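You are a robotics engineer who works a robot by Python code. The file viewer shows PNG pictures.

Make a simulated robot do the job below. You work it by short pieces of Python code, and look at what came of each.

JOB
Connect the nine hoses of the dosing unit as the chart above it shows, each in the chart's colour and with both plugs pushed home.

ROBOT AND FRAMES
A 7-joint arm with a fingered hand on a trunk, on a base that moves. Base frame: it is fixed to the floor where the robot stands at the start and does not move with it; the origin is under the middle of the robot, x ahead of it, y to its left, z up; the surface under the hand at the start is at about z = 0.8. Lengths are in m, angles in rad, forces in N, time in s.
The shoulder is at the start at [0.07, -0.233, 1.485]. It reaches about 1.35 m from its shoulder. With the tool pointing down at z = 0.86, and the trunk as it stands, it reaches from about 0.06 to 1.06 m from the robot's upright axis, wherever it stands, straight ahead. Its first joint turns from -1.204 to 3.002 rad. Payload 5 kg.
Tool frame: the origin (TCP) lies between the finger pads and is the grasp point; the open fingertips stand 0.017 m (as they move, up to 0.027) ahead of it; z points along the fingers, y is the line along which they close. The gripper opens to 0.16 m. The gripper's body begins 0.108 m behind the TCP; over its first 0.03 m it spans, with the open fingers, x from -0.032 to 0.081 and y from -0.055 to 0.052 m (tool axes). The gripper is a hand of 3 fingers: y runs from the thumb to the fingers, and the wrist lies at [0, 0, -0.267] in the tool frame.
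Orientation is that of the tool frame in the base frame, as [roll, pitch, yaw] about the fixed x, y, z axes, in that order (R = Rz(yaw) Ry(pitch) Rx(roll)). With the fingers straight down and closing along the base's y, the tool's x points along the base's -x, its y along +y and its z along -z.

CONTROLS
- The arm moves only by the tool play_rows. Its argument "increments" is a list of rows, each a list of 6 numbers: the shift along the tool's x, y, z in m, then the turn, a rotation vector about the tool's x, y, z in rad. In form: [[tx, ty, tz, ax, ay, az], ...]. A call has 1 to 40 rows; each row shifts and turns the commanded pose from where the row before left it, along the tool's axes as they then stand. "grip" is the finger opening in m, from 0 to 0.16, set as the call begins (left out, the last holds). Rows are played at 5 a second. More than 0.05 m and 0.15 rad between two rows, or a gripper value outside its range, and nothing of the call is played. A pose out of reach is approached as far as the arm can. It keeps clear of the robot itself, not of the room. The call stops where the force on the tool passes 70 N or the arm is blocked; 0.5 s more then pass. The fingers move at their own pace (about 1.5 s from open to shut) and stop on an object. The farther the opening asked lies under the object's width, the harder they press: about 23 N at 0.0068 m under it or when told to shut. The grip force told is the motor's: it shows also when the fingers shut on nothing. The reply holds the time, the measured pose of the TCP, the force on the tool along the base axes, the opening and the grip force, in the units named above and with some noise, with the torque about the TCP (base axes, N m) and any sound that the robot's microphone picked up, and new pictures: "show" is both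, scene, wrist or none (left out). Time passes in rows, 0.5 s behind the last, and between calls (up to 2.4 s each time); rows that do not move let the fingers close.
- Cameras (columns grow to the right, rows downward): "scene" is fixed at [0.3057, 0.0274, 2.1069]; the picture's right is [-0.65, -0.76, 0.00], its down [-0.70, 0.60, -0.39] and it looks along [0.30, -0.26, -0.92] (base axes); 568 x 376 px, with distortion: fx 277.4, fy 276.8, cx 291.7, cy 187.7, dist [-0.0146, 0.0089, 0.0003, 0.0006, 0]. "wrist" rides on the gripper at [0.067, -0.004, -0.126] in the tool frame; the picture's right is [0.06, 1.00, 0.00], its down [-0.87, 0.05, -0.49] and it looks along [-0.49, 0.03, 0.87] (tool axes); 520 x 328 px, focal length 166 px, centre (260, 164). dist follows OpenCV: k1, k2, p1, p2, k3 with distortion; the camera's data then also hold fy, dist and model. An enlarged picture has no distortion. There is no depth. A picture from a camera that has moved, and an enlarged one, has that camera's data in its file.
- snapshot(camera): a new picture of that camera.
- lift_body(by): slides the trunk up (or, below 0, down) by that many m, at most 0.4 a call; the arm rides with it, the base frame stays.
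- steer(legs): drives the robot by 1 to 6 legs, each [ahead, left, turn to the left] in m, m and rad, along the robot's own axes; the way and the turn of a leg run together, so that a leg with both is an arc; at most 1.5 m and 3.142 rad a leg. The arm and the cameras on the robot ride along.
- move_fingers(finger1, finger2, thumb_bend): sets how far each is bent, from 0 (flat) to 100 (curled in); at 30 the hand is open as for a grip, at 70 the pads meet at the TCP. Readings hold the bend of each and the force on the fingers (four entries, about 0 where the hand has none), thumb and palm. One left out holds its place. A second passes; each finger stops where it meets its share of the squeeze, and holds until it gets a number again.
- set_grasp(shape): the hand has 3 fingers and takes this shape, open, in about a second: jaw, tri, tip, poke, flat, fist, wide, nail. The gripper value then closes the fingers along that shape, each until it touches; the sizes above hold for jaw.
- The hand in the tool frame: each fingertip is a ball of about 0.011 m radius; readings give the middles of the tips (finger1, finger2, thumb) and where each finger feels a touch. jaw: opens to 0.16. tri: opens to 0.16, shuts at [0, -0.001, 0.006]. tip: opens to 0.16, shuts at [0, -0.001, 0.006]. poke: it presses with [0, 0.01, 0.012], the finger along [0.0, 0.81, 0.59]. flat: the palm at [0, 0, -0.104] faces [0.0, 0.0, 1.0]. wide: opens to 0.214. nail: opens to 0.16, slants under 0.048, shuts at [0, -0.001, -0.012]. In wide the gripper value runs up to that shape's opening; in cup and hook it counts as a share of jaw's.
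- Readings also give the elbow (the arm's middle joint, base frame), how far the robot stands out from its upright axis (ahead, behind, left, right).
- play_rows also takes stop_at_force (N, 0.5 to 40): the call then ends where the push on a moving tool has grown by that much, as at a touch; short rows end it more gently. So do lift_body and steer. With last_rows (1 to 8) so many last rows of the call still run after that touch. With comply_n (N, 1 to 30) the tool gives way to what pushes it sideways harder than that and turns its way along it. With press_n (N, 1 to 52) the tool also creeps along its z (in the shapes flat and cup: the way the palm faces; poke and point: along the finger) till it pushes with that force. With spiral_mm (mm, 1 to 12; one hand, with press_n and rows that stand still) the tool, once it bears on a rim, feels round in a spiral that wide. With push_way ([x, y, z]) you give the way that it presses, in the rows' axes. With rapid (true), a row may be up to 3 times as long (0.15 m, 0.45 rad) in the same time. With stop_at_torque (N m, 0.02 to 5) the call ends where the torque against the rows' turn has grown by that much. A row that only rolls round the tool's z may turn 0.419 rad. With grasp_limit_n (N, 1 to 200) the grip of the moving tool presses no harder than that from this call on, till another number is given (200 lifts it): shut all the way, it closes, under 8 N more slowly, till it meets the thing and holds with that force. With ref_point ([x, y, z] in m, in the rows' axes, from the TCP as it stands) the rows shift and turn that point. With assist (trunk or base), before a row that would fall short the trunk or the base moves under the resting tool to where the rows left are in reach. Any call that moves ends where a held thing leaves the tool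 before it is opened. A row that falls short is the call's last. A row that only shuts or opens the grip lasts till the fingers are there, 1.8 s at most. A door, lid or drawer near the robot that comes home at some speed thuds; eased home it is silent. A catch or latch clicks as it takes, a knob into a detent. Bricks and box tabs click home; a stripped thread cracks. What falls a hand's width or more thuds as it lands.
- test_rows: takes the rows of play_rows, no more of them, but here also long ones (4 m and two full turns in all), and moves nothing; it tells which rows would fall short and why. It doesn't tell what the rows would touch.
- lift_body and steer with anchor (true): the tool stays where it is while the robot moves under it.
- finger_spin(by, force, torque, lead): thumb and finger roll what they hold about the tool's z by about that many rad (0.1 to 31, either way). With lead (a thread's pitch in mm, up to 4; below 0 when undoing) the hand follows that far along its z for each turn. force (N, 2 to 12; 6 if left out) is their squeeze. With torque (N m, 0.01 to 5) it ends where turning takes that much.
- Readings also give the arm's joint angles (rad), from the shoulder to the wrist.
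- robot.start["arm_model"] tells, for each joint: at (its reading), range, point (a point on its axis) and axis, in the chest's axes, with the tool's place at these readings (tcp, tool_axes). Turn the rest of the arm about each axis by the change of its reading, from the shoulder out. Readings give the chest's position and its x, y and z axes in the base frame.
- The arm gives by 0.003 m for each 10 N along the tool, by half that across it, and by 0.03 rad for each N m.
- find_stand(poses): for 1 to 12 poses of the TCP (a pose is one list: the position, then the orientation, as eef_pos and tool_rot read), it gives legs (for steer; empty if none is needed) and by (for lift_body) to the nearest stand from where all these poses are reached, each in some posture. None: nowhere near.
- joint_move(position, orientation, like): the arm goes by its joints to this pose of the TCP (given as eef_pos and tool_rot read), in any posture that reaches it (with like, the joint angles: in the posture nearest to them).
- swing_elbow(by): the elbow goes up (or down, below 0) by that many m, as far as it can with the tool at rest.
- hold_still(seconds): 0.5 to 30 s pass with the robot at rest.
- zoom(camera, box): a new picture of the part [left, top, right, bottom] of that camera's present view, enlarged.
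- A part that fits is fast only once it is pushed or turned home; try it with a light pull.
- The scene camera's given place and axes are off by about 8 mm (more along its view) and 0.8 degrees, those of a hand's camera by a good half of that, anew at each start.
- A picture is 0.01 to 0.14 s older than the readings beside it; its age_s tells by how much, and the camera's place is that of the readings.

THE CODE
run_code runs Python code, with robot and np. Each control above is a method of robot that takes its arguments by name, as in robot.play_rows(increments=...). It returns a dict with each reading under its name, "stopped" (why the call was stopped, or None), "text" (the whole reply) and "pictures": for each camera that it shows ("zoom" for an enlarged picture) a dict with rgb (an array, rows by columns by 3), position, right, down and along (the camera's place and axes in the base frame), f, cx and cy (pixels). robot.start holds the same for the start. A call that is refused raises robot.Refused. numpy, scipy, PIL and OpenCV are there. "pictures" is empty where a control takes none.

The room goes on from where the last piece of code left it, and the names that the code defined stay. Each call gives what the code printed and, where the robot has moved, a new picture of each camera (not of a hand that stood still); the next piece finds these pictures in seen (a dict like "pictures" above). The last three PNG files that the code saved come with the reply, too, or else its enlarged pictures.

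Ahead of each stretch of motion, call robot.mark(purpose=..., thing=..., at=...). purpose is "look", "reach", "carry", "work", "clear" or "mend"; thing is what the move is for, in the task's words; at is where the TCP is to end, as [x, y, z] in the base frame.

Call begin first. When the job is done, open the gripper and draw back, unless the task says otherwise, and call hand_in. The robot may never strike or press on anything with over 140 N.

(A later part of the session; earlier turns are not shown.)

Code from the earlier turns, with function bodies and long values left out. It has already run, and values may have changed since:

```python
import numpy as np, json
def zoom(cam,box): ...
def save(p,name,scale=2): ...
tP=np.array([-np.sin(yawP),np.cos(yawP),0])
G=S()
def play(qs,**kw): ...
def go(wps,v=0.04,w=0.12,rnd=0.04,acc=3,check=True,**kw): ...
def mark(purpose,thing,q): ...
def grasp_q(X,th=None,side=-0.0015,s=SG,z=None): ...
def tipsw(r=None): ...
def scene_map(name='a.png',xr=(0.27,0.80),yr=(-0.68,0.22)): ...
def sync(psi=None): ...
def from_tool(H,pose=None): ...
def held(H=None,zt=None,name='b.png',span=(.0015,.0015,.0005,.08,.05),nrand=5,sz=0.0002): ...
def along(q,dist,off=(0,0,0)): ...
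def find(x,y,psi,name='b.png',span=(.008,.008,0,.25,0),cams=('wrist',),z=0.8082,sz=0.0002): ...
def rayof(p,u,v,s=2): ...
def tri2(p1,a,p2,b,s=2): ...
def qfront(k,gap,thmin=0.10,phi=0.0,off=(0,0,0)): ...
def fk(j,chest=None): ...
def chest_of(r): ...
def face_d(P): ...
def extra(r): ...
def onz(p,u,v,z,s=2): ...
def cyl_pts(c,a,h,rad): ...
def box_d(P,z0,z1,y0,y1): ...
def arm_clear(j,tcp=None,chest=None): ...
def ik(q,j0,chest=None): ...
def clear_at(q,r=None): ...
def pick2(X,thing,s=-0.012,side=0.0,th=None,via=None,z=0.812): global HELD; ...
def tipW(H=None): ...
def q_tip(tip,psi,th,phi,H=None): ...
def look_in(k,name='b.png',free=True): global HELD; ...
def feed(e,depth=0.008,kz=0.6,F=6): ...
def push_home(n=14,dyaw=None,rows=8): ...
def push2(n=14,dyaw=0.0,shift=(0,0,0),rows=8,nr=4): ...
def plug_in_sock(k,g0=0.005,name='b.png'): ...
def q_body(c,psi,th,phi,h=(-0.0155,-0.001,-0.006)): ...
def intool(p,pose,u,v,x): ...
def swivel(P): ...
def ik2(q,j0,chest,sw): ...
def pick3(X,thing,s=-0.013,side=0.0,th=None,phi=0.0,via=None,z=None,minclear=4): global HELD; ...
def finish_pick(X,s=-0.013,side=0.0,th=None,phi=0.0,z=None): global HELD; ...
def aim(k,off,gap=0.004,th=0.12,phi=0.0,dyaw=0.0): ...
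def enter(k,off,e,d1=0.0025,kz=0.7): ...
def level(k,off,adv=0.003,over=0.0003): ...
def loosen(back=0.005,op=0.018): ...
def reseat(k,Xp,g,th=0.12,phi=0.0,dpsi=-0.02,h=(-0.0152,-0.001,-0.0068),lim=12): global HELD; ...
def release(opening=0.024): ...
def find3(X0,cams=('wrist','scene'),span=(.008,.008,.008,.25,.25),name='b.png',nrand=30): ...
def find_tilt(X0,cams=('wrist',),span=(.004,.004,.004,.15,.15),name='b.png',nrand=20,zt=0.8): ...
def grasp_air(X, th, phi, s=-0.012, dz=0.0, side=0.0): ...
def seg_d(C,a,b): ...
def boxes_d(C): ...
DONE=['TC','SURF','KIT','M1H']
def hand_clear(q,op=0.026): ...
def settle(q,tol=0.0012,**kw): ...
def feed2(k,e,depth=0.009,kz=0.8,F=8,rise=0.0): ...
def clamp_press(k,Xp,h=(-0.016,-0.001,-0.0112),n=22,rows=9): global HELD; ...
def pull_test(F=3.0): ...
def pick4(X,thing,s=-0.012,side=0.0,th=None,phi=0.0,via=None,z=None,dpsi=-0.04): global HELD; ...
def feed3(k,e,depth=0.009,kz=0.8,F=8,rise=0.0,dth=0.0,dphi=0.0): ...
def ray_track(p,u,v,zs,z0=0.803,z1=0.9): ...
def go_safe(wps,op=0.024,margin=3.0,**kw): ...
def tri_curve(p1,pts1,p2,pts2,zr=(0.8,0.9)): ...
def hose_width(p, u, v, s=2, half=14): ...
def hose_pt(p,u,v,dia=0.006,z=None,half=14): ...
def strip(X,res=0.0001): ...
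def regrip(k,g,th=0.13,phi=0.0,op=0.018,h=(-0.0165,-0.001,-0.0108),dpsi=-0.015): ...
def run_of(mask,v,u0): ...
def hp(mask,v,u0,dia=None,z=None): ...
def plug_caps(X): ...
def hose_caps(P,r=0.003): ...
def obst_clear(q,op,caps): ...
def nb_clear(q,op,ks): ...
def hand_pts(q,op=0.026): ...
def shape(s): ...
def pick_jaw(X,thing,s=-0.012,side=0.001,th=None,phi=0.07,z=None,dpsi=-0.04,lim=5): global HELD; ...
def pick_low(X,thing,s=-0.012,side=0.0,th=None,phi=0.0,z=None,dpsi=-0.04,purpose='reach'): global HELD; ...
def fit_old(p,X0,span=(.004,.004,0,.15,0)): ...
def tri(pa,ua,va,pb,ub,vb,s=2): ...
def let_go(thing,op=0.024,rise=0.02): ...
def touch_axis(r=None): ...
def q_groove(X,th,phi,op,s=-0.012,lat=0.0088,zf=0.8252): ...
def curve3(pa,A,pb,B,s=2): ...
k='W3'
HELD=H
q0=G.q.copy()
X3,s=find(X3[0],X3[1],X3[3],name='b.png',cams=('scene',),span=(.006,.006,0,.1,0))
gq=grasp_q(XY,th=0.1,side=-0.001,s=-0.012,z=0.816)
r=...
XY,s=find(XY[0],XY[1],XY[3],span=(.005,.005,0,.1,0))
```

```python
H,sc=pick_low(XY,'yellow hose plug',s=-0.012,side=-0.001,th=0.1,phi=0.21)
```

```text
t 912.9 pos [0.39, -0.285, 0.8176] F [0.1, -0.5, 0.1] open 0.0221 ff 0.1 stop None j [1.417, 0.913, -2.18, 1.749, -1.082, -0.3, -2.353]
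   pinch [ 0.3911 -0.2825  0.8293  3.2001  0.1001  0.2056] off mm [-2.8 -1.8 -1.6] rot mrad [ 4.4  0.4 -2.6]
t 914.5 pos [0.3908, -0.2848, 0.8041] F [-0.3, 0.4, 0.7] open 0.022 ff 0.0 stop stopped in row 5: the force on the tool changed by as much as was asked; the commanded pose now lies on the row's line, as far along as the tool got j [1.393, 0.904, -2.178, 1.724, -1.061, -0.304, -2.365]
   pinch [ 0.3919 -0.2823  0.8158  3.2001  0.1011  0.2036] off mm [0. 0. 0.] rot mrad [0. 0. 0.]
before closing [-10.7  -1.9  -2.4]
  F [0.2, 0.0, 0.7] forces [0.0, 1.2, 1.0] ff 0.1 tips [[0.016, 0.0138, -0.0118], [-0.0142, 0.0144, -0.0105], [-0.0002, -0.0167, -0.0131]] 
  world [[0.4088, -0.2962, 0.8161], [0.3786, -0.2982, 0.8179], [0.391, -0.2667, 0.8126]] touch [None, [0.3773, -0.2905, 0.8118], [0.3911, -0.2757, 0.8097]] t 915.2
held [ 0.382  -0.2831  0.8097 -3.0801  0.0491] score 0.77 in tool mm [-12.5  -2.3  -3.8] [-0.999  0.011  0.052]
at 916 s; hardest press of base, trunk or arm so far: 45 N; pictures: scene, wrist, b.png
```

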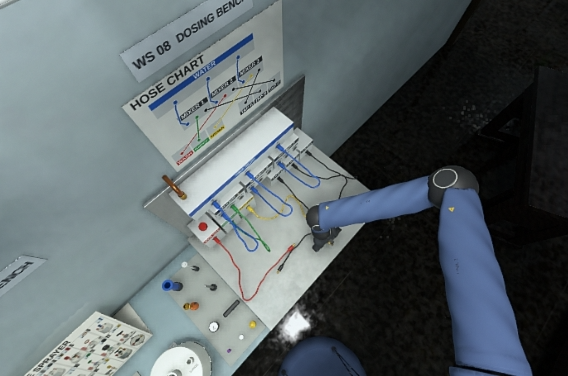

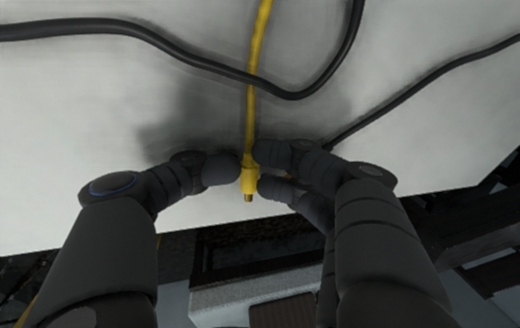

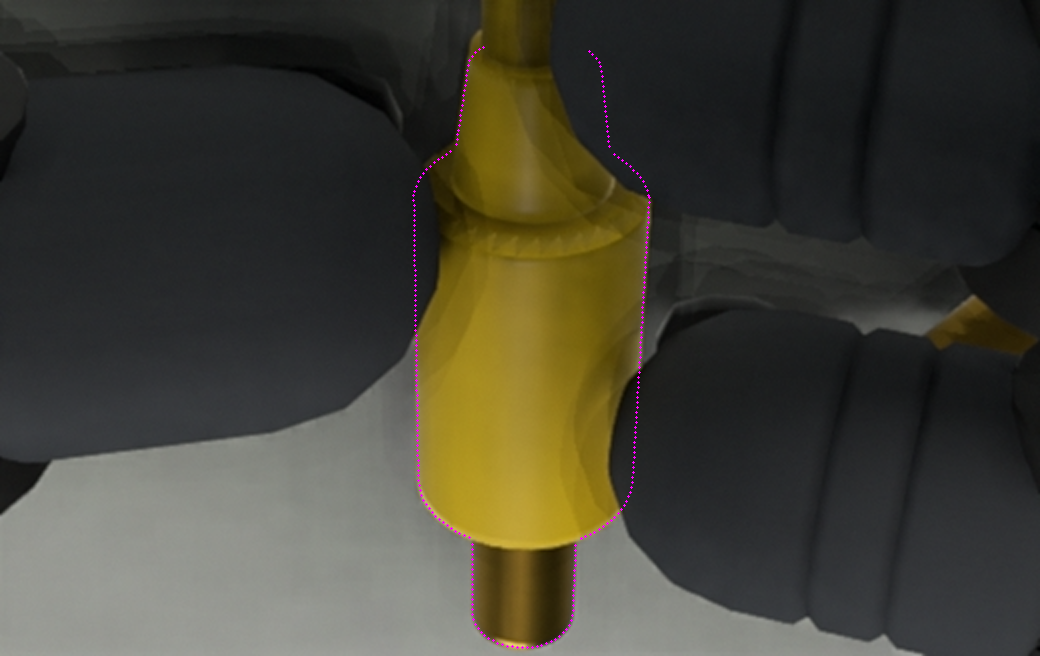

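```python
sync(); q0=G.q.copy(); qe=q0+[0,0.022,0.0005,-0.04,0.01,-0.19]; mark('reach','yellow hose plug',qe)
r=go([q0+[0,0.006,0.002,0,0,-0.03],qe],v=0.008,w=0.06,rnd=0.005,acc=2,check=False,grip=0.0,grasp_limit_n=5); tipsw()
H,sc=held(HELD,span=(.003,.003,.001,.25,.1),nrand=10,sz=0.001,name=None); X=from_tool(H); sync(); q1=G.q.copy()
r=play(np.array([q1,q1]),grip=0.02,grasp_limit_n=200); extra(r)
X,s=find(X[0],X[1],X[3],span=(.004,.004,0,.15,0),name='c.png'); X[4]=0
if s>0.6:
    H,sc=pick_low(X,'yellow hose plug',s=-0.012,th=0.1,phi=0.0)
```

```text
t 917.1 pos [0.3921, -0.2611, 0.8051] F [0.6, -0.6, 2.8] open 0.0051 ff 5.6 stop None j [1.374, 0.965, -2.128, 1.714, -0.969, -0.157, -2.445]
   pinch [ 0.3934 -0.2608  0.817   3.1637  0.109   0.0195] off mm [-1.9  0.2 -0.4] rot mrad [-3.8 -1.1  1.8]
  F [0.6, -0.6, 2.8] forces [2.4, 2.7, 4.0] ff 5.6 tips [[0.0146, 0.0105, -0.0113], [-0.0144, 0.0145, -0.0123], [-0.0002, -0.0167, -0.0131]] 
  world [[0.4081, -0.2711, 0.8149], [0.3794, -0.2756, 0.8192], [0.393, -0.2441, 0.8178]] touch [[0.4025, -0.2632, 0.8081], [0.3792, -0.2675, 0.8094], [0.3906, -0.2529, 0.8109]] t 917.1
held [ 0.3825 -0.2579  0.8116 -3.1098  0.0012] score 0.82 in tool mm [-11.3  -1.3  -3.9] [-0.994  0.007  0.108]
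t 918.4 pos [0.3921, -0.2609, 0.8046] F [-0.5, 0.2, 0.0] open 0.018 ff 0.0 stop None j [1.374, 0.965, -2.128, 1.714, -0.967, -0.157, -2.447]
   pinch [ 0.3934 -0.2607  0.8165  3.1644  0.11    0.0165] off mm [-1.2 -1.8 -1.9] rot mrad [ 3.3  1.  -1.8]
plug [ 0.3802 -0.2567  0.8083 -3.1697  0.051 ] score 0.80
t 919.8 pos [0.3903, -0.2599, 0.8005] F [0.3, -0.6, 2.2] open 0.0184 ff 0.0 stop stopped in row 4: the force on the tool changed by as much as was asked; the commanded pose now lies on the row's line, as far along as the tool got j [1.353, 0.981, -2.107, 1.714, -0.946, -0.154, -2.375]
   pinch [ 0.3915 -0.2599  0.8124  3.0728  0.097   0.0026] off mm [0. 0. 0.] rot mrad [0. 0. 0.]
before closing [-12.6  -0.8  -6. ]
  F [-1.0, -0.9, 2.5] forces [3.2, 0.1, 0.7] ff 3.4 tips [[0.016, 0.0109, -0.0117], [-0.0149, 0.019, -0.0114], [0.0, -0.0196, -0.013]] 
  world [[0.4062, -0.2718, 0.8107], [0.375, -0.2778, 0.8136], [0.3925, -0.2403, 0.8136]] touch [[0.4085, -0.2644, 0.8034], None, [0.391, -0.2507, 0.8103]] t 920.6
held [ 0.3809 -0.2575  0.8088  3.144  -0.0041] score 0.76 in tool mm [-11.   -0.3  -8. ] [-0.992  0.07   0.103]
at 921 s; hardest press of base, trunk or arm so far: 45 N; pictures: scene, wrist, c.png, b.png
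```

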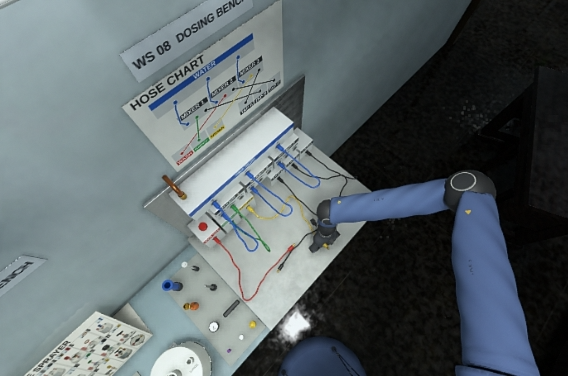

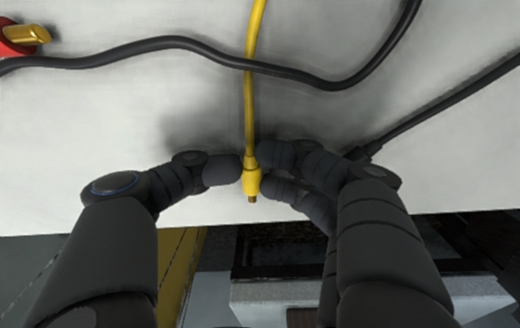

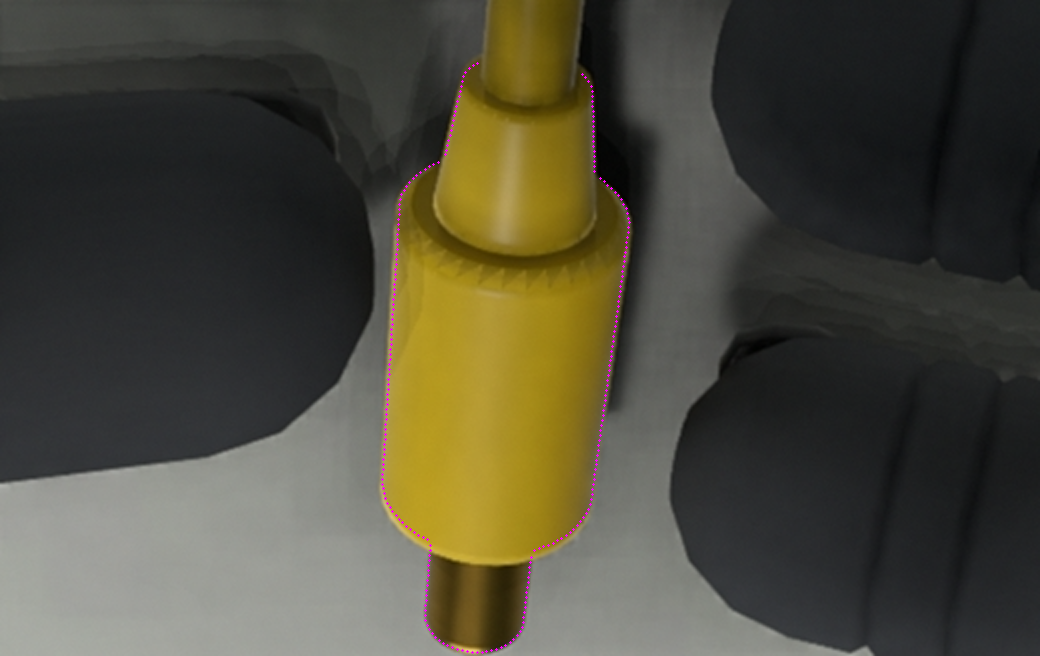

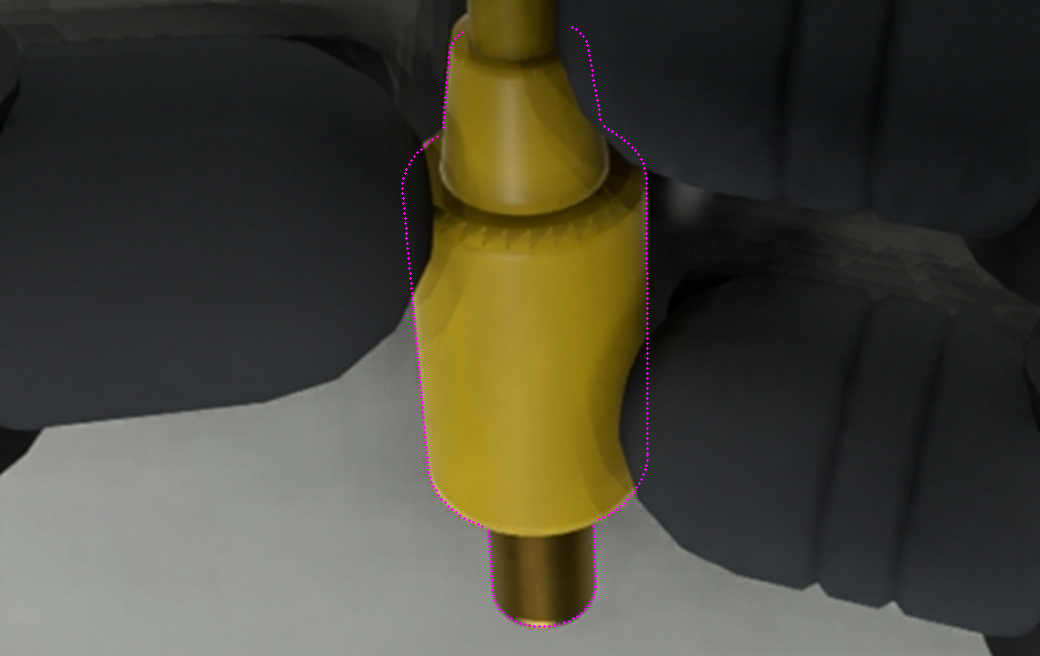

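```python
k='M3C'; sync(); q0=G.q.copy(); mark('carry','yellow hose plug',qfront(k,0.018,0.125,0.32))
r=play(np.array([q0+[0,0,z,0,0,0] for z in (0.001,0.004,0.008,0.012)]),grip=0.0,grasp_limit_n=13); tipsw()
H,sc=held(HELD,span=(.003,.003,.002,.2,.1),nrand=8,sz=0.001,name=None); HELD=H; sync()
r=go_safe([[0.385,-0.29,0.85,3.2,0.1,0],[0.40,-0.37,0.86,3.45,0.1,0],[0.47,-0.42,0.885,3.4,0.1,0]],op=0.008,v=0.02,w=0.1,rnd=0.04); tipsw()
z1=zoom('scene',[260,170,370,280]); save(z1,'a.png',2)
```

```text
t 922.1 pos [0.3892, -0.2591, 0.8117] F [0.2, 0.0, -0.9] open 0.0076 ff 13.3 stop None j [1.367, 0.991, -2.101, 1.733, -0.965, -0.152, -2.37]
   pinch [ 0.3904 -0.2592  0.8236  3.0748  0.101   0.0016] off mm [-1.9 -0.7 -0.1] rot mrad [-1.8  1.9  0.5]
  F [0.2, 0.0, -0.9] forces [3.6, 4.9, 10.2] ff 13.3 tips [[0.016, 0.0109, -0.0117], [-0.0143, 0.016, -0.0113], [-0.0002, -0.0162, -0.0149]] 
  world [[0.4055, -0.2711, 0.8217], [0.3751, -0.2742, 0.8244], [0.3916, -0.243, 0.8265]] touch [[0.4018, -0.2626, 0.8207], [0.3751, -0.266, 0.822], [0.3903, -0.2515, 0.823]] t 922.1
held [ 0.3799 -0.2572  0.8222 -3.1859  0.0065] score 0.83 in tool mm [-11.   -0.2  -7.9] [-0.995  0.024  0.095]
least room plug M3H 174.0 at row 12 of 13
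t 925.2 pos [0.4691, -0.4213, 0.8704] F [1.2, -0.6, 0.2] open 0.0076 ff 13.0 stop None j [1.501, 1.052, -2.14, 1.484, -1.035, 0.024, -2.958]
   pinch [ 0.4702 -0.421   0.8823  3.3987  0.095   0.0016] off mm [ 0.3 -1.  -2.7] rot mrad [-0.3 -5.2 -1.3]
  F [1.2, -0.6, 0.2] forces [3.6, 4.8, 9.9] ff 13.0 tips [[0.016, 0.0109, -0.0117], [-0.0143, 0.0153, -0.0126], [0.0, -0.0156, -0.0133]] 
  world [[0.4883, -0.4275, 0.8805], [0.4604, -0.4394, 0.8843], [0.4663, -0.4059, 0.8836]] touch [[0.4821, -0.4218, 0.8793], [0.4577, -0.4322, 0.8794], [0.4683, -0.4139, 0.8813]] t 925.2
at 926 s; hardest press of base, trunk or arm so far: 45 N; pictures: scene, wrist, a.png
```

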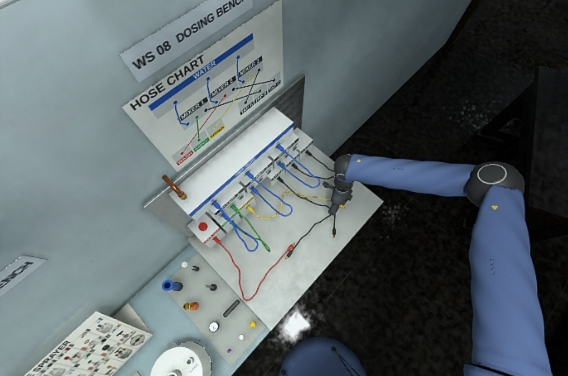

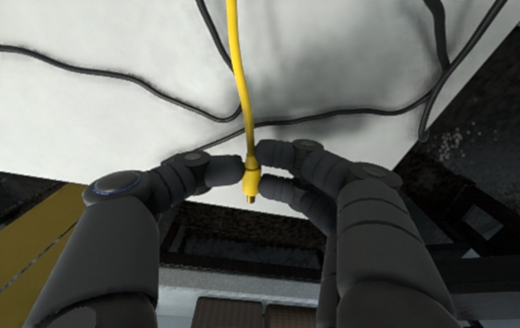

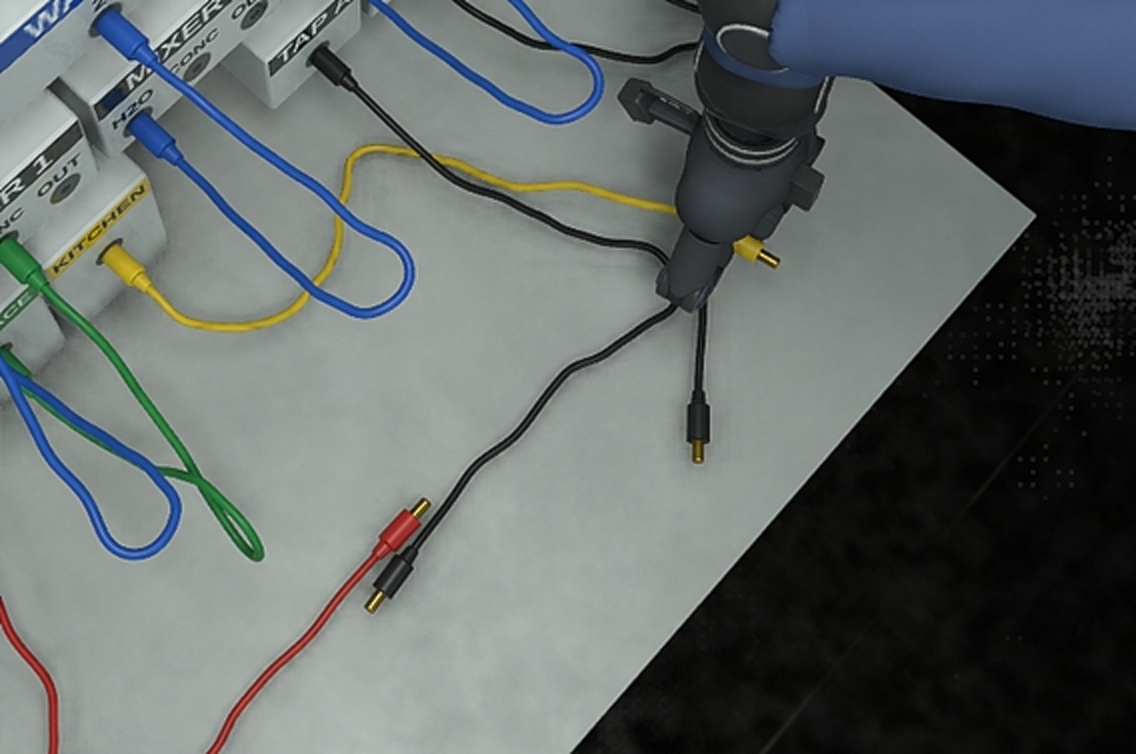

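```python
sync(); qf=qfront(k,0.018,0.125,0.32); print(qf.round(3), nb_clear(along(qf,0.032),0.008,['M3H','W3','TB']),clear_at(along(qf,0.032)))
r=go_safe([[0.50,-0.405,0.94,2.6,0.1,0],[0.525,-0.41,0.99,1.5,0.1,0.05],[0.565,-0.405,1.03,0.45,0.12,0.22],[0.62,-0.378,1.034,0.12,0.125,0.3]],op=0.008,v=0.02,w=0.11,rnd=0.04); tipsw()
H,sc=held(HELD,span=(.003,.003,.002,.2,.15),nrand=10,sz=0.001); HELD=H; sync()
z1=zoom('scene',[260,150,370,260]); save(z1,'a.png',2)
```

```text
[ 0.702 -0.36   1.029  0.082  0.127  0.32 ] [8.5, 32.0, 116.7] {'j5': np.float64(117.2), 'fore': np.float64(150.6), 'l56': np.float64(63.8), 'j6': np.float64(25.5), 'l7': np.float64(4.8)}
least room plug M3H 81.6 at row 32 of 33
t 938.7 pos [0.6205, -0.3774, 1.0218] F [-0.3, -0.8, -1.1] open 0.0071 ff 13.0 stop None j [1.367, 1.059, -1.583, 1.272, -1.204, 0.246, 0.113]
   pinch [ 0.6195 -0.3811  1.0332  0.1242  0.1248  0.3044] off mm [-0.6 -3.1 -0.8] rot mrad [4.3 0.8 4.2]
  F [-0.3, -0.8, -1.1] forces [3.1, 4.8, 9.4] ff 13.0 tips [[0.016, 0.0109, -0.0117], [-0.0143, 0.0153, -0.0126], [0.0, -0.0156, -0.0133]] 
  world [[0.6024, -0.3721, 1.0342], [0.6317, -0.3656, 1.04], [0.6212, -0.3963, 1.0297]] touch [[0.6075, -0.3778, 1.0303], [0.6338, -0.3722, 1.0341], [0.6204, -0.387, 1.0291]] t 938.7
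held [ 0.6297 -0.3815  1.0319  0.097   0.0462] score 0.81 in tool mm [-10.8  -0.4  -8.5] [-0.997 -0.003  0.071]
at 944 s; hardest press of base, trunk or arm so far: 45 N; pictures: scene, wrist, b.png, a.png
```

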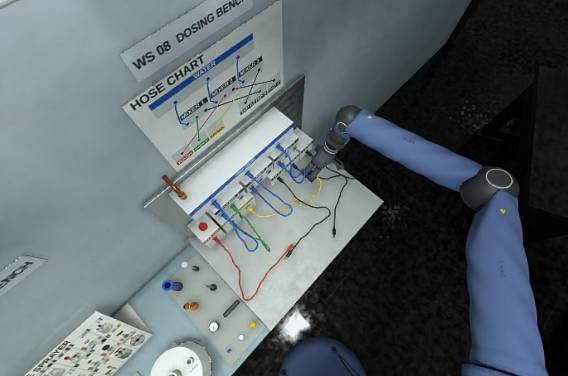

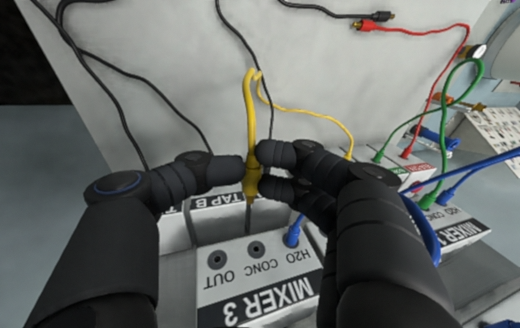

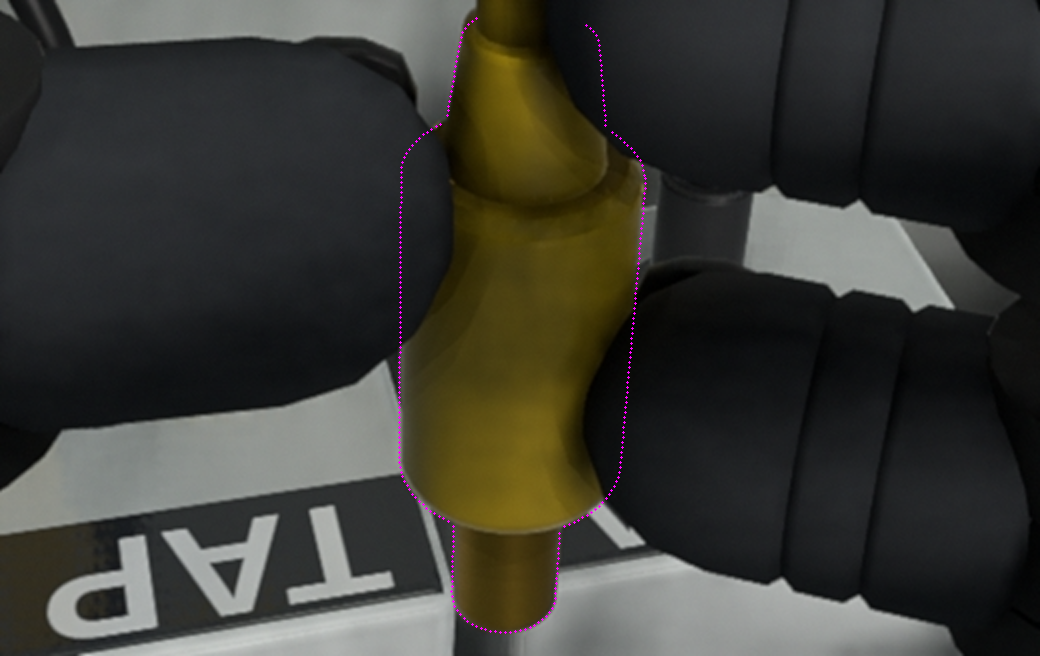

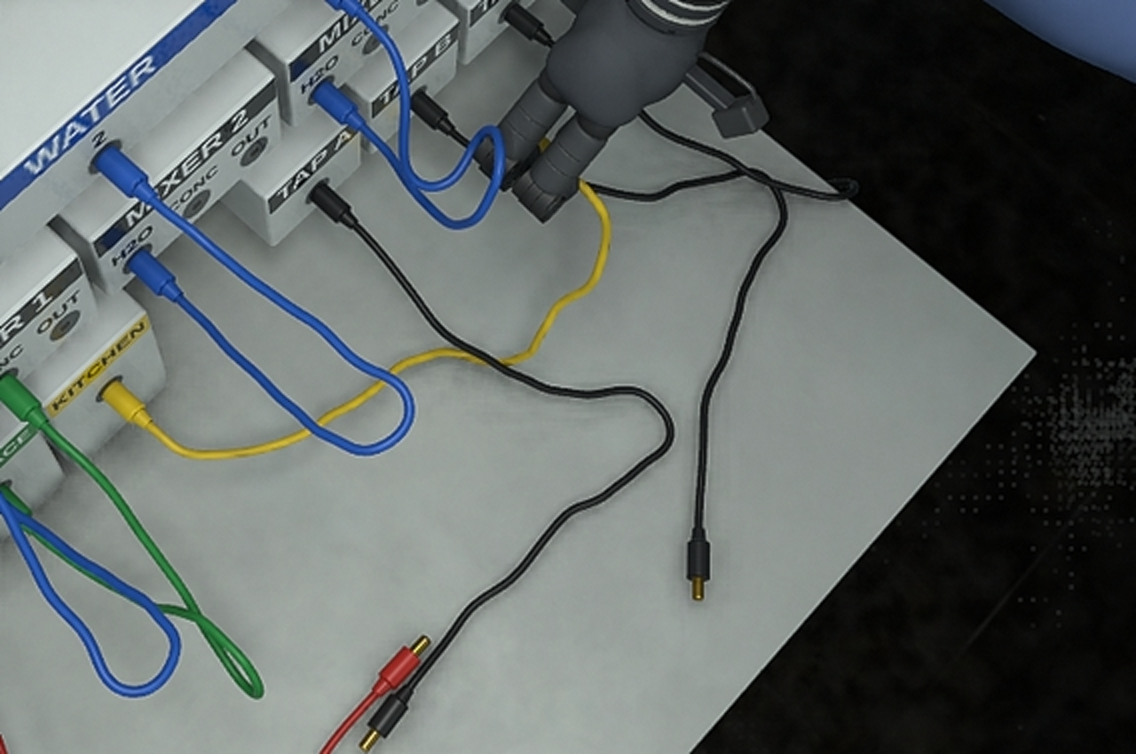

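```python
mark('mend','blue loop off the knuckles',np.array([0.635,-0.435,1.034,0.1,0.125,0.32]))
r=go_safe([[0.615,-0.41,1.034,0.12,0.125,0.31],[0.635,-0.435,1.034,0.1,0.125,0.32]],op=0.008,v=0.016,w=0.11,rnd=0.02,acc=2); 
z1=zoom('scene',[270,130,360,220]); save(z1,'a.png',2)
```

```text
least room plug M3H 88.5 at row 0 of 5
t 945.4 pos [0.6362, -0.4294, 1.0228] F [-0.3, 0.0, -0.2] open 0.0071 ff 13.1 stop None j [1.388, 1.033, -1.613, 1.114, -1.223, 0.318, 0.01]
   pinch [ 0.6351 -0.4333  1.0341  0.1048  0.1275  0.3192] off mm [0.1 1.7 0.1] rot mrad [-0.6 -2.4  4. ]
at 945 s; hardest press of base, trunk or arm so far: 45 N; pictures: scene, wrist, a.png
```

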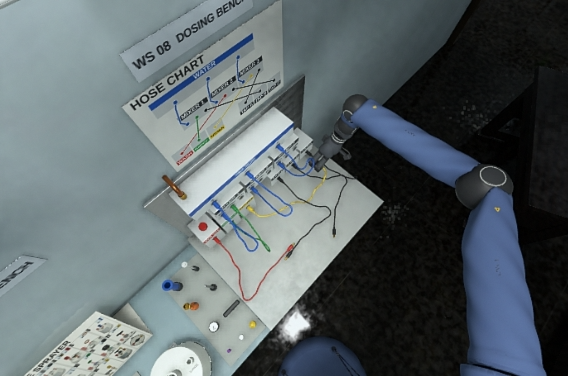

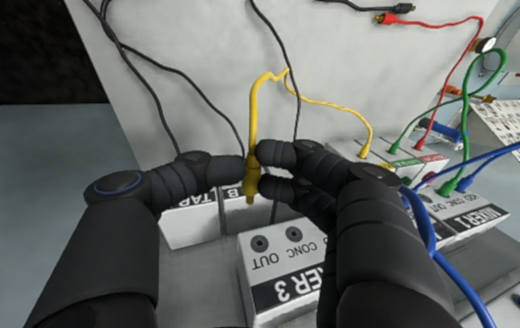

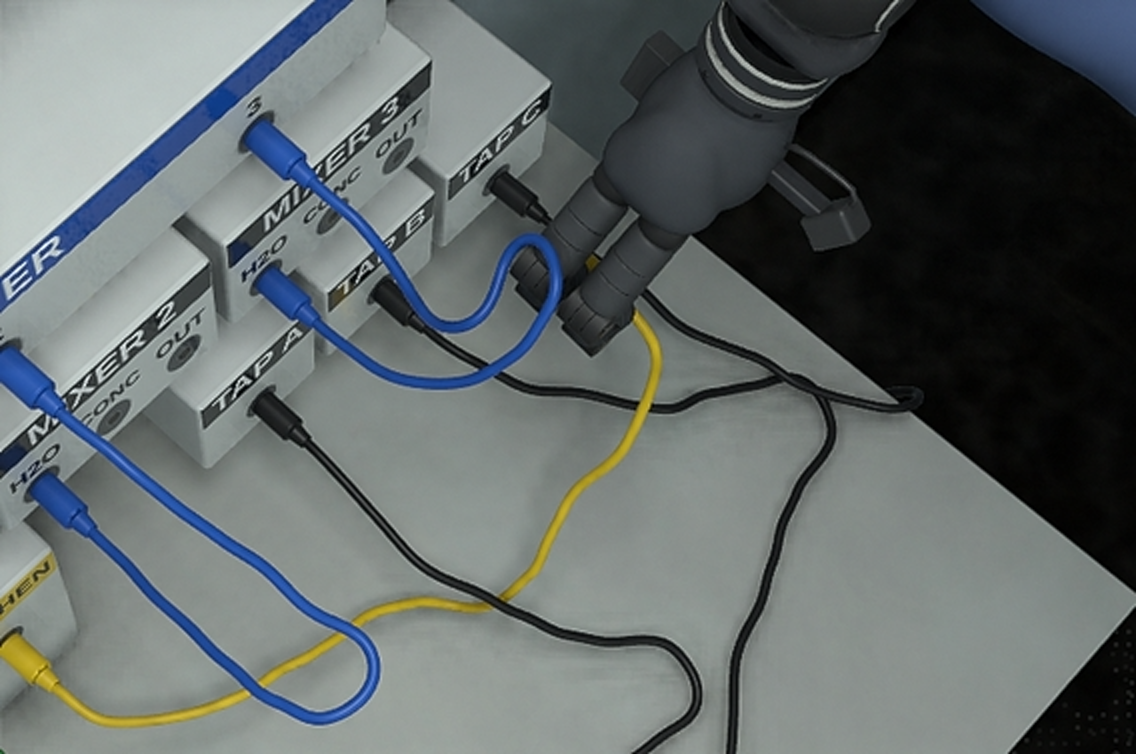

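```python
z1=zoom('scene',[300,145,335,175]); save(z1,'a.png',2); z2=zoom('wrist',[340,130,520,328]); save(z2,'b.png',2)
```

```text
at 945 s; hardest press of base, trunk or arm so far: 45 N; pictures: a.png, b.png
```

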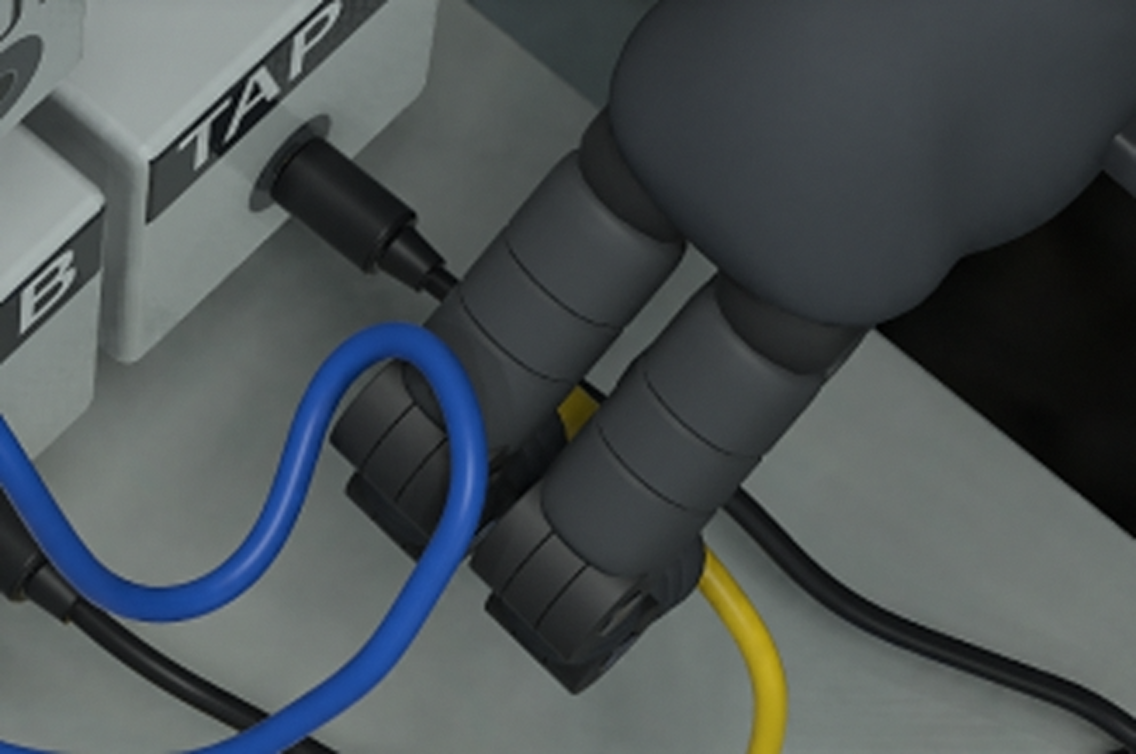

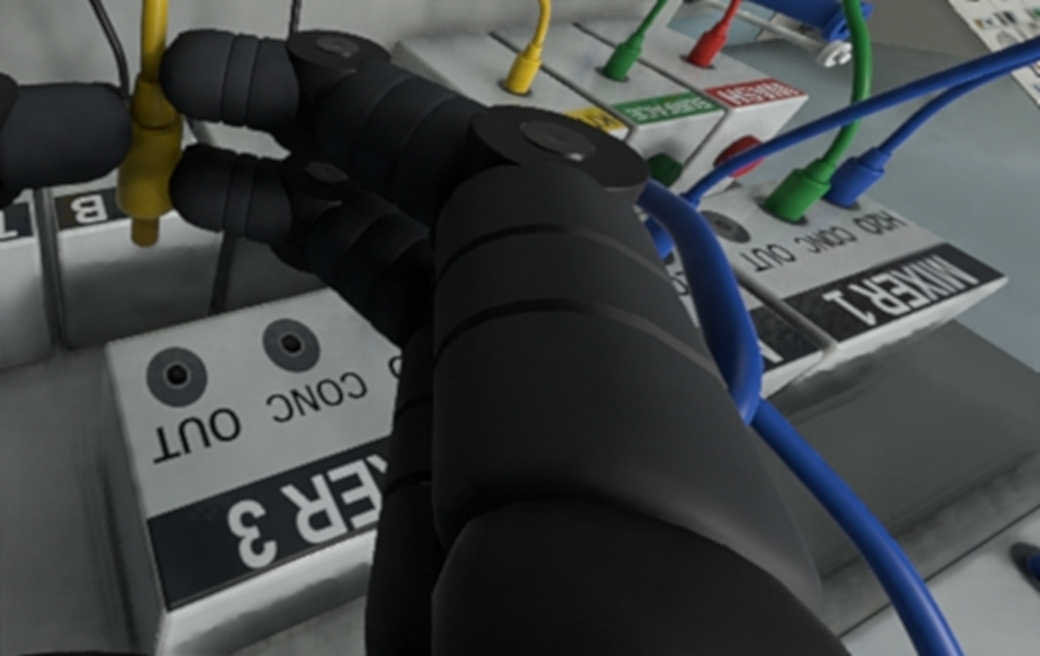

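```python
qe=np.array([0.585,-0.452,0.985,0.1,0.125,0.32]); mark('mend','blue loop off the knuckles',qe)
r=go_safe([qe],op=0.008,v=0.016,w=0.11,rnd=0.02,acc=2); tipsw()
z1=zoom('scene',[270,130,360,220]); save(z1,'a.png',2)
```

```text
least room plug M3H 106.7 at row 0 of 6
t 946.9 pos [0.5852, -0.4482, 0.9733] F [-0.4, 1.0, -0.5] open 0.0071 ff 13.1 stop None j [1.299, 1.11, -1.6, 1.197, -1.145, 0.298, 0.014]
   pinch [ 0.5841 -0.4521  0.9846  0.1047  0.1274  0.3182] off mm [-0.9 -0.1 -0.4] rot mrad [-1.6 -2.5  3.9]
  F [-0.4, 1.0, -0.5] forces [2.7, 4.8, 9.1] ff 13.1 tips [[0.016, 0.0109, -0.0117], [-0.0143, 0.0153, -0.0126], [0.0, -0.0156, -0.0133]] 
  world [[0.5672, -0.4427, 0.9858], [0.5967, -0.4369, 0.9917], [0.5855, -0.4672, 0.9809]] touch [[0.5733, -0.4476, 0.981], [0.5978, -0.4441, 0.9866], [0.5847, -0.4583, 0.9809]] t 946.9
at 948 s; hardest press of base, trunk or arm so far: 45 N; pictures: scene, wrist, a.png
```

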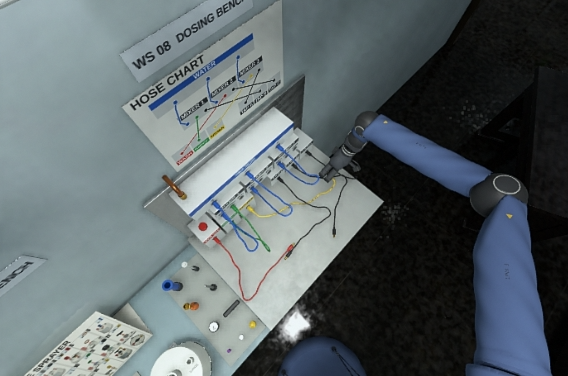

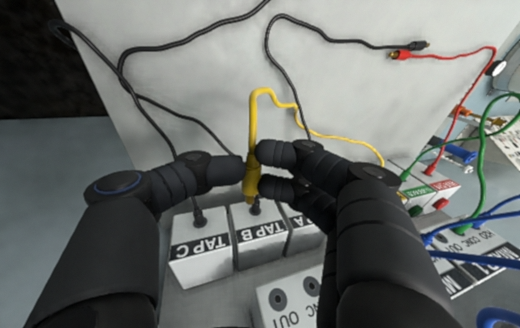

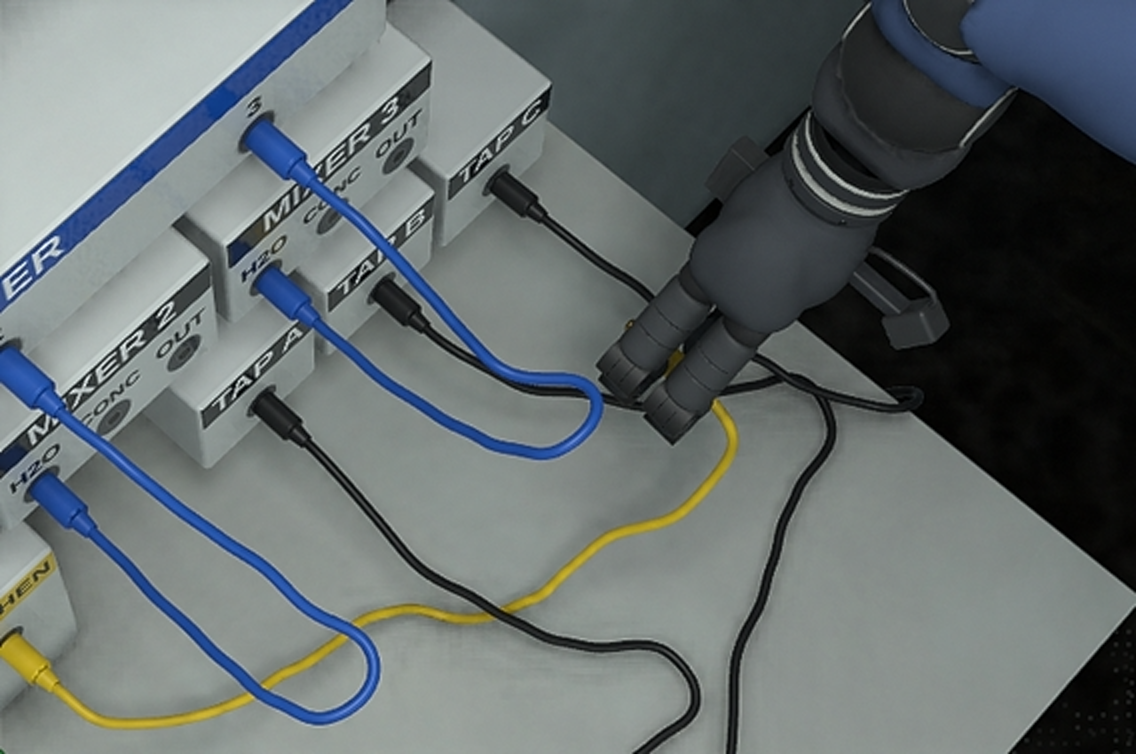

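```python
sync(); qf=qfront(k,0.018,0.125,0.32); mark('carry','yellow hose plug',qf)
r=go_safe([[0.665,-0.445,0.995,0.1,0.125,0.32],[0.693,-0.40,1.022,0.09,0.125,0.32],qf],op=0.008,v=0.018,w=0.11,rnd=0.03,acc=3); tipsw()
OFF,e,inl=look_in(k,free=True)
z1=zoom('scene',[270,130,360,220]); save(z1,'a.png',2)
```

```text
least room plug M3H 12.1 at row 11 of 12
t 950.7 pos [0.7041, -0.3545, 1.0144] F [0.5, 0.7, -0.5] open 0.0071 ff 12.9 stop None j [1.393, 0.876, -1.609, 0.997, -1.227, 0.312, 0.045]
   pinch [ 0.703  -0.3584  1.0257  0.1092  0.1244  0.3223] off mm [ 1.1  1.5 -2.3] rot mrad [ 1.9  3.5 -6. ]
  F [0.5, 0.7, -0.5] forces [2.9, 4.3, 9.2] ff 12.9 tips [[0.016, 0.0109, -0.0117], [-0.0143, 0.0153, -0.0126], [0.0, -0.0156, -0.0133]] 
  world [[0.6861, -0.3491, 1.027], [0.7156, -0.3432, 1.0328], [0.7045, -0.3735, 1.022]] touch [[0.6922, -0.3542, 1.022], [0.7171, -0.3499, 1.0262], [0.7039, -0.3639, 1.0217]] t 950.7
held [ 0.7136 -0.3572  1.0252  0.0732  0.0614] score 0.87 in tool mm [-11.   -0.6  -8. ] [-0.999 -0.016  0.051]
tip rel socket mm: in -17.3 left 0.5 up -0.5 | yaw -0.022 pitch 0.061
socket seen: left 0.9 up -0.5  r 12.2 inl 0.96
  tip rel SEEN socket: in -17.3 left -0.4 up 0.0
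at 951 s; hardest press of base, trunk or arm so far: 45 N; pictures: scene, wrist, b.png, a.png
```

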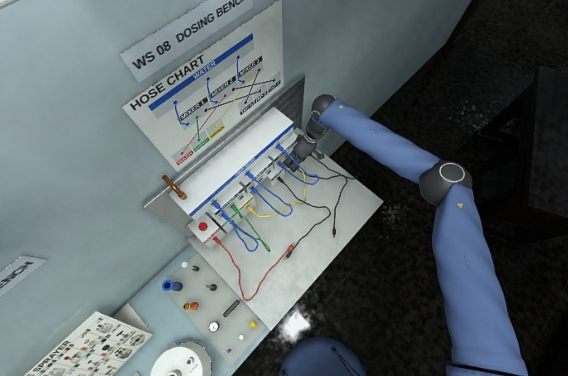

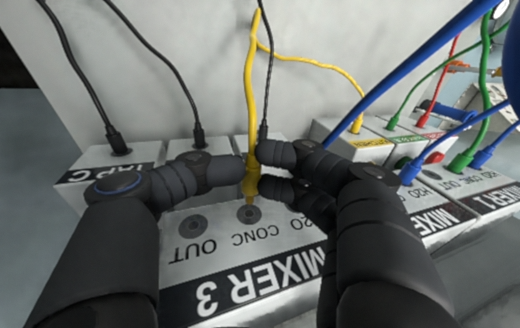

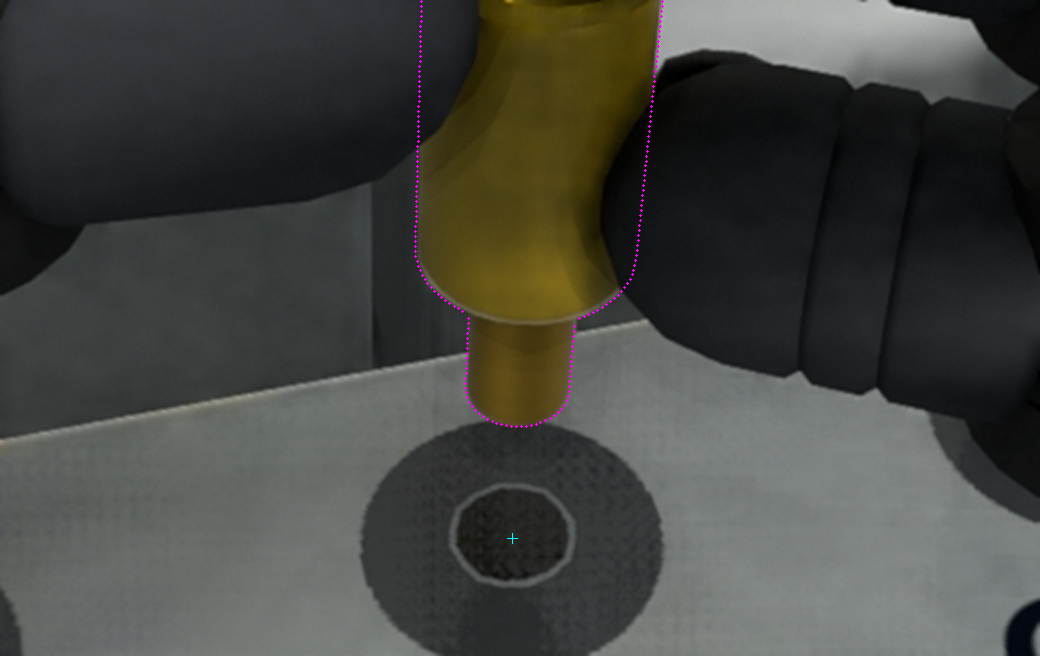

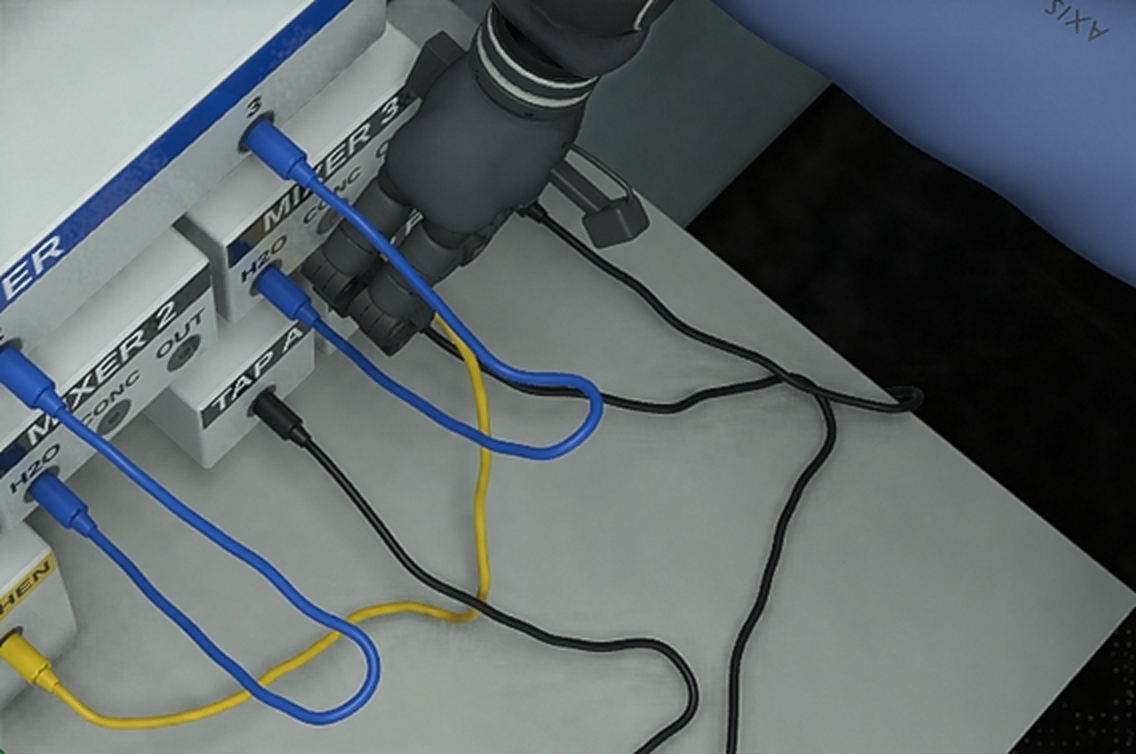

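```python
mark('work','yellow hose plug into MIXER 3 CONC',along(G.q,0.03))
OFF,e,inl=aim(k,OFF,0.005,0.125,0.32,dyaw=-0.015)
assert abs(e@tP)<0.002 and abs(e[2])<0.0025
d=feed3(k,e,depth=0.008,kz=0.8,F=7,rise=0.002)
Xp,g=plug_in_sock(k,max(0.002,0.014-d)); touch_axis()
```

```text
aim [ 0.7145 -0.3575  1.0277  0.1189  0.125   0.32  ] plug pitch 0.065 {'j5': np.float64(99.9), 'fore': np.float64(111.6), 'l56': np.float64(47.7), 'j6': np.float64(9.2), 'l7': np.float64(1.6)}
t 951.8 pos [0.718, -0.3539, 1.0166] F [0.5, -0.2, 0.1] open 0.0071 ff 12.8 stop None j [1.398, 0.846, -1.618, 0.948, -1.229, 0.323, 0.017]
   pinch [ 0.7169 -0.3578  1.0279  0.1218  0.1275  0.3192] off mm [ 2.4 -0.3  0.2] rot mrad [-0.6 -2.4  2.1]
held [ 0.728  -0.3565  1.0244  0.0787  0.086 ] score 0.89 in tool mm [-11.   -0.6  -7.8] [-0.999 -0.014  0.034]
tip rel socket mm: in -2.9 left 0.0 up -0.6 | yaw -0.017 pitch 0.086
socket seen: left -0.6 up 0.0  r 12.0 inl 0.90
  tip rel SEEN socket: in -2.9 left 0.6 up -0.6
t 953.5 pos [0.719, -0.3526, 1.016] F [-2.2, -0.4, 1.3] open 0.0071 ff 12.9 stop stopped in row 5: the force on the tool changed by as much as was asked; the commanded pose now lies on the row's line, as far along as the tool got j [1.398, 0.843, -1.616, 0.941, -1.229, 0.323, 0.016]
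   pinch [ 0.7179 -0.3565  1.0273  0.1224  0.1296  0.3191] off mm [0. 0. 0.] rot mrad [0. 0. 0.]
  F [-2.2, -0.4, 1.3] forces [2.9, 5.4, 10.0] ff 12.9 tips [[0.016, 0.0109, -0.0117], [-0.0143, 0.0153, -0.0126], [0.0, -0.0156, -0.0133]] 
  world [[0.7009, -0.3474, 1.0285], [0.7302, -0.3411, 1.0344], [0.7196, -0.3716, 1.0236]] touch [[0.7055, -0.3522, 1.0235], [0.7324, -0.3479, 1.0291], [0.718, -0.3624, 1.0238]] t 953.5
fed: tip in -1.2 left 1.6 up 0.9
M3C gap 14.0 mm yaw -0.022 pitch 0.085 score 0.82 in tool [-11.9  -0.7  -6.9] [-0.999 -0.021  0.032]
touch (in,up) mm [(-51.2, -2.3), (-24.1, 3.2), (-39.7, -2.1)]
at 953 s; hardest press of base, trunk or arm so far: 45 N; pictures: scene, wrist, b.png
```

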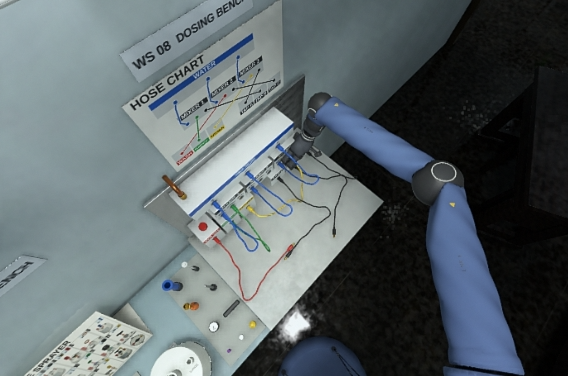

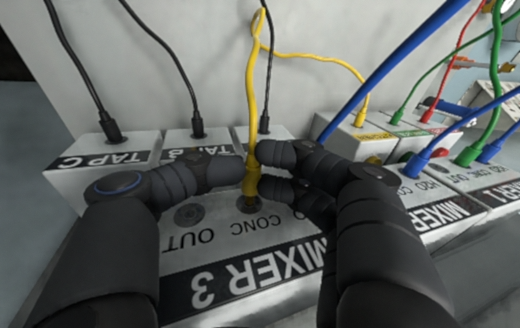

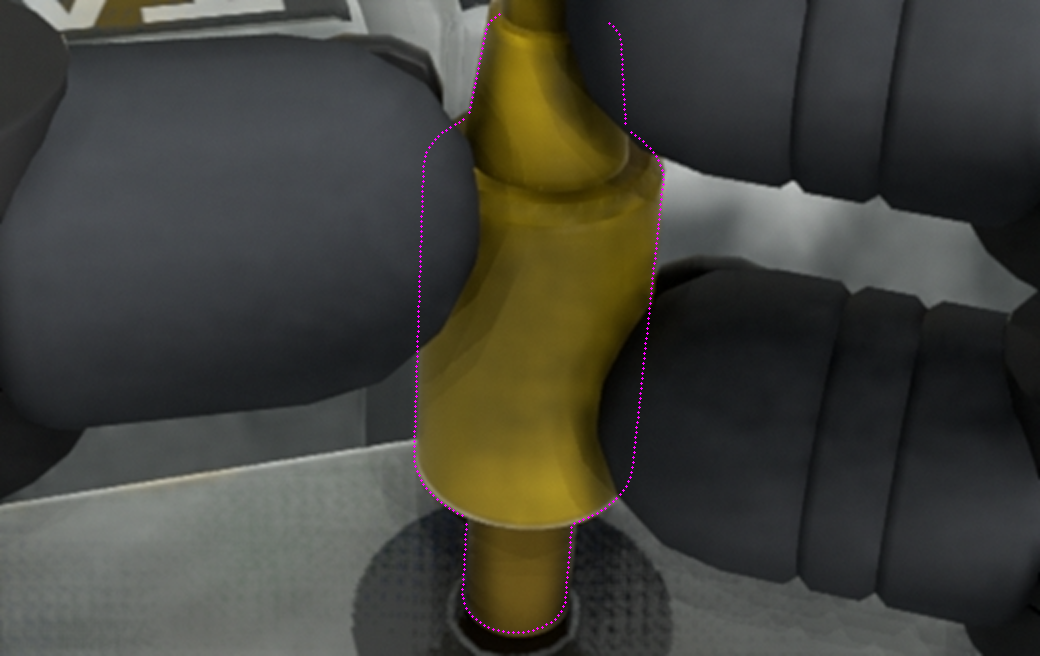

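```python
OFF,e,inl=look_in(k,free=True)
```

```text
held [ 0.7302 -0.3552  1.0257  0.0735  0.1029] score 0.86 in tool mm [-11.5  -0.6  -7.5] [-1.    -0.015  0.016]
tip rel socket mm: in -0.7 left 0.9 up 1.1 | yaw -0.022 pitch 0.103
socket seen: left 0.7 up 1.1  r 12.1 inl 0.82
  tip rel SEEN socket: in -0.7 left 0.2 up -0.0
at 953 s; hardest press of base, trunk or arm so far: 45 N; pictures: b.png
```

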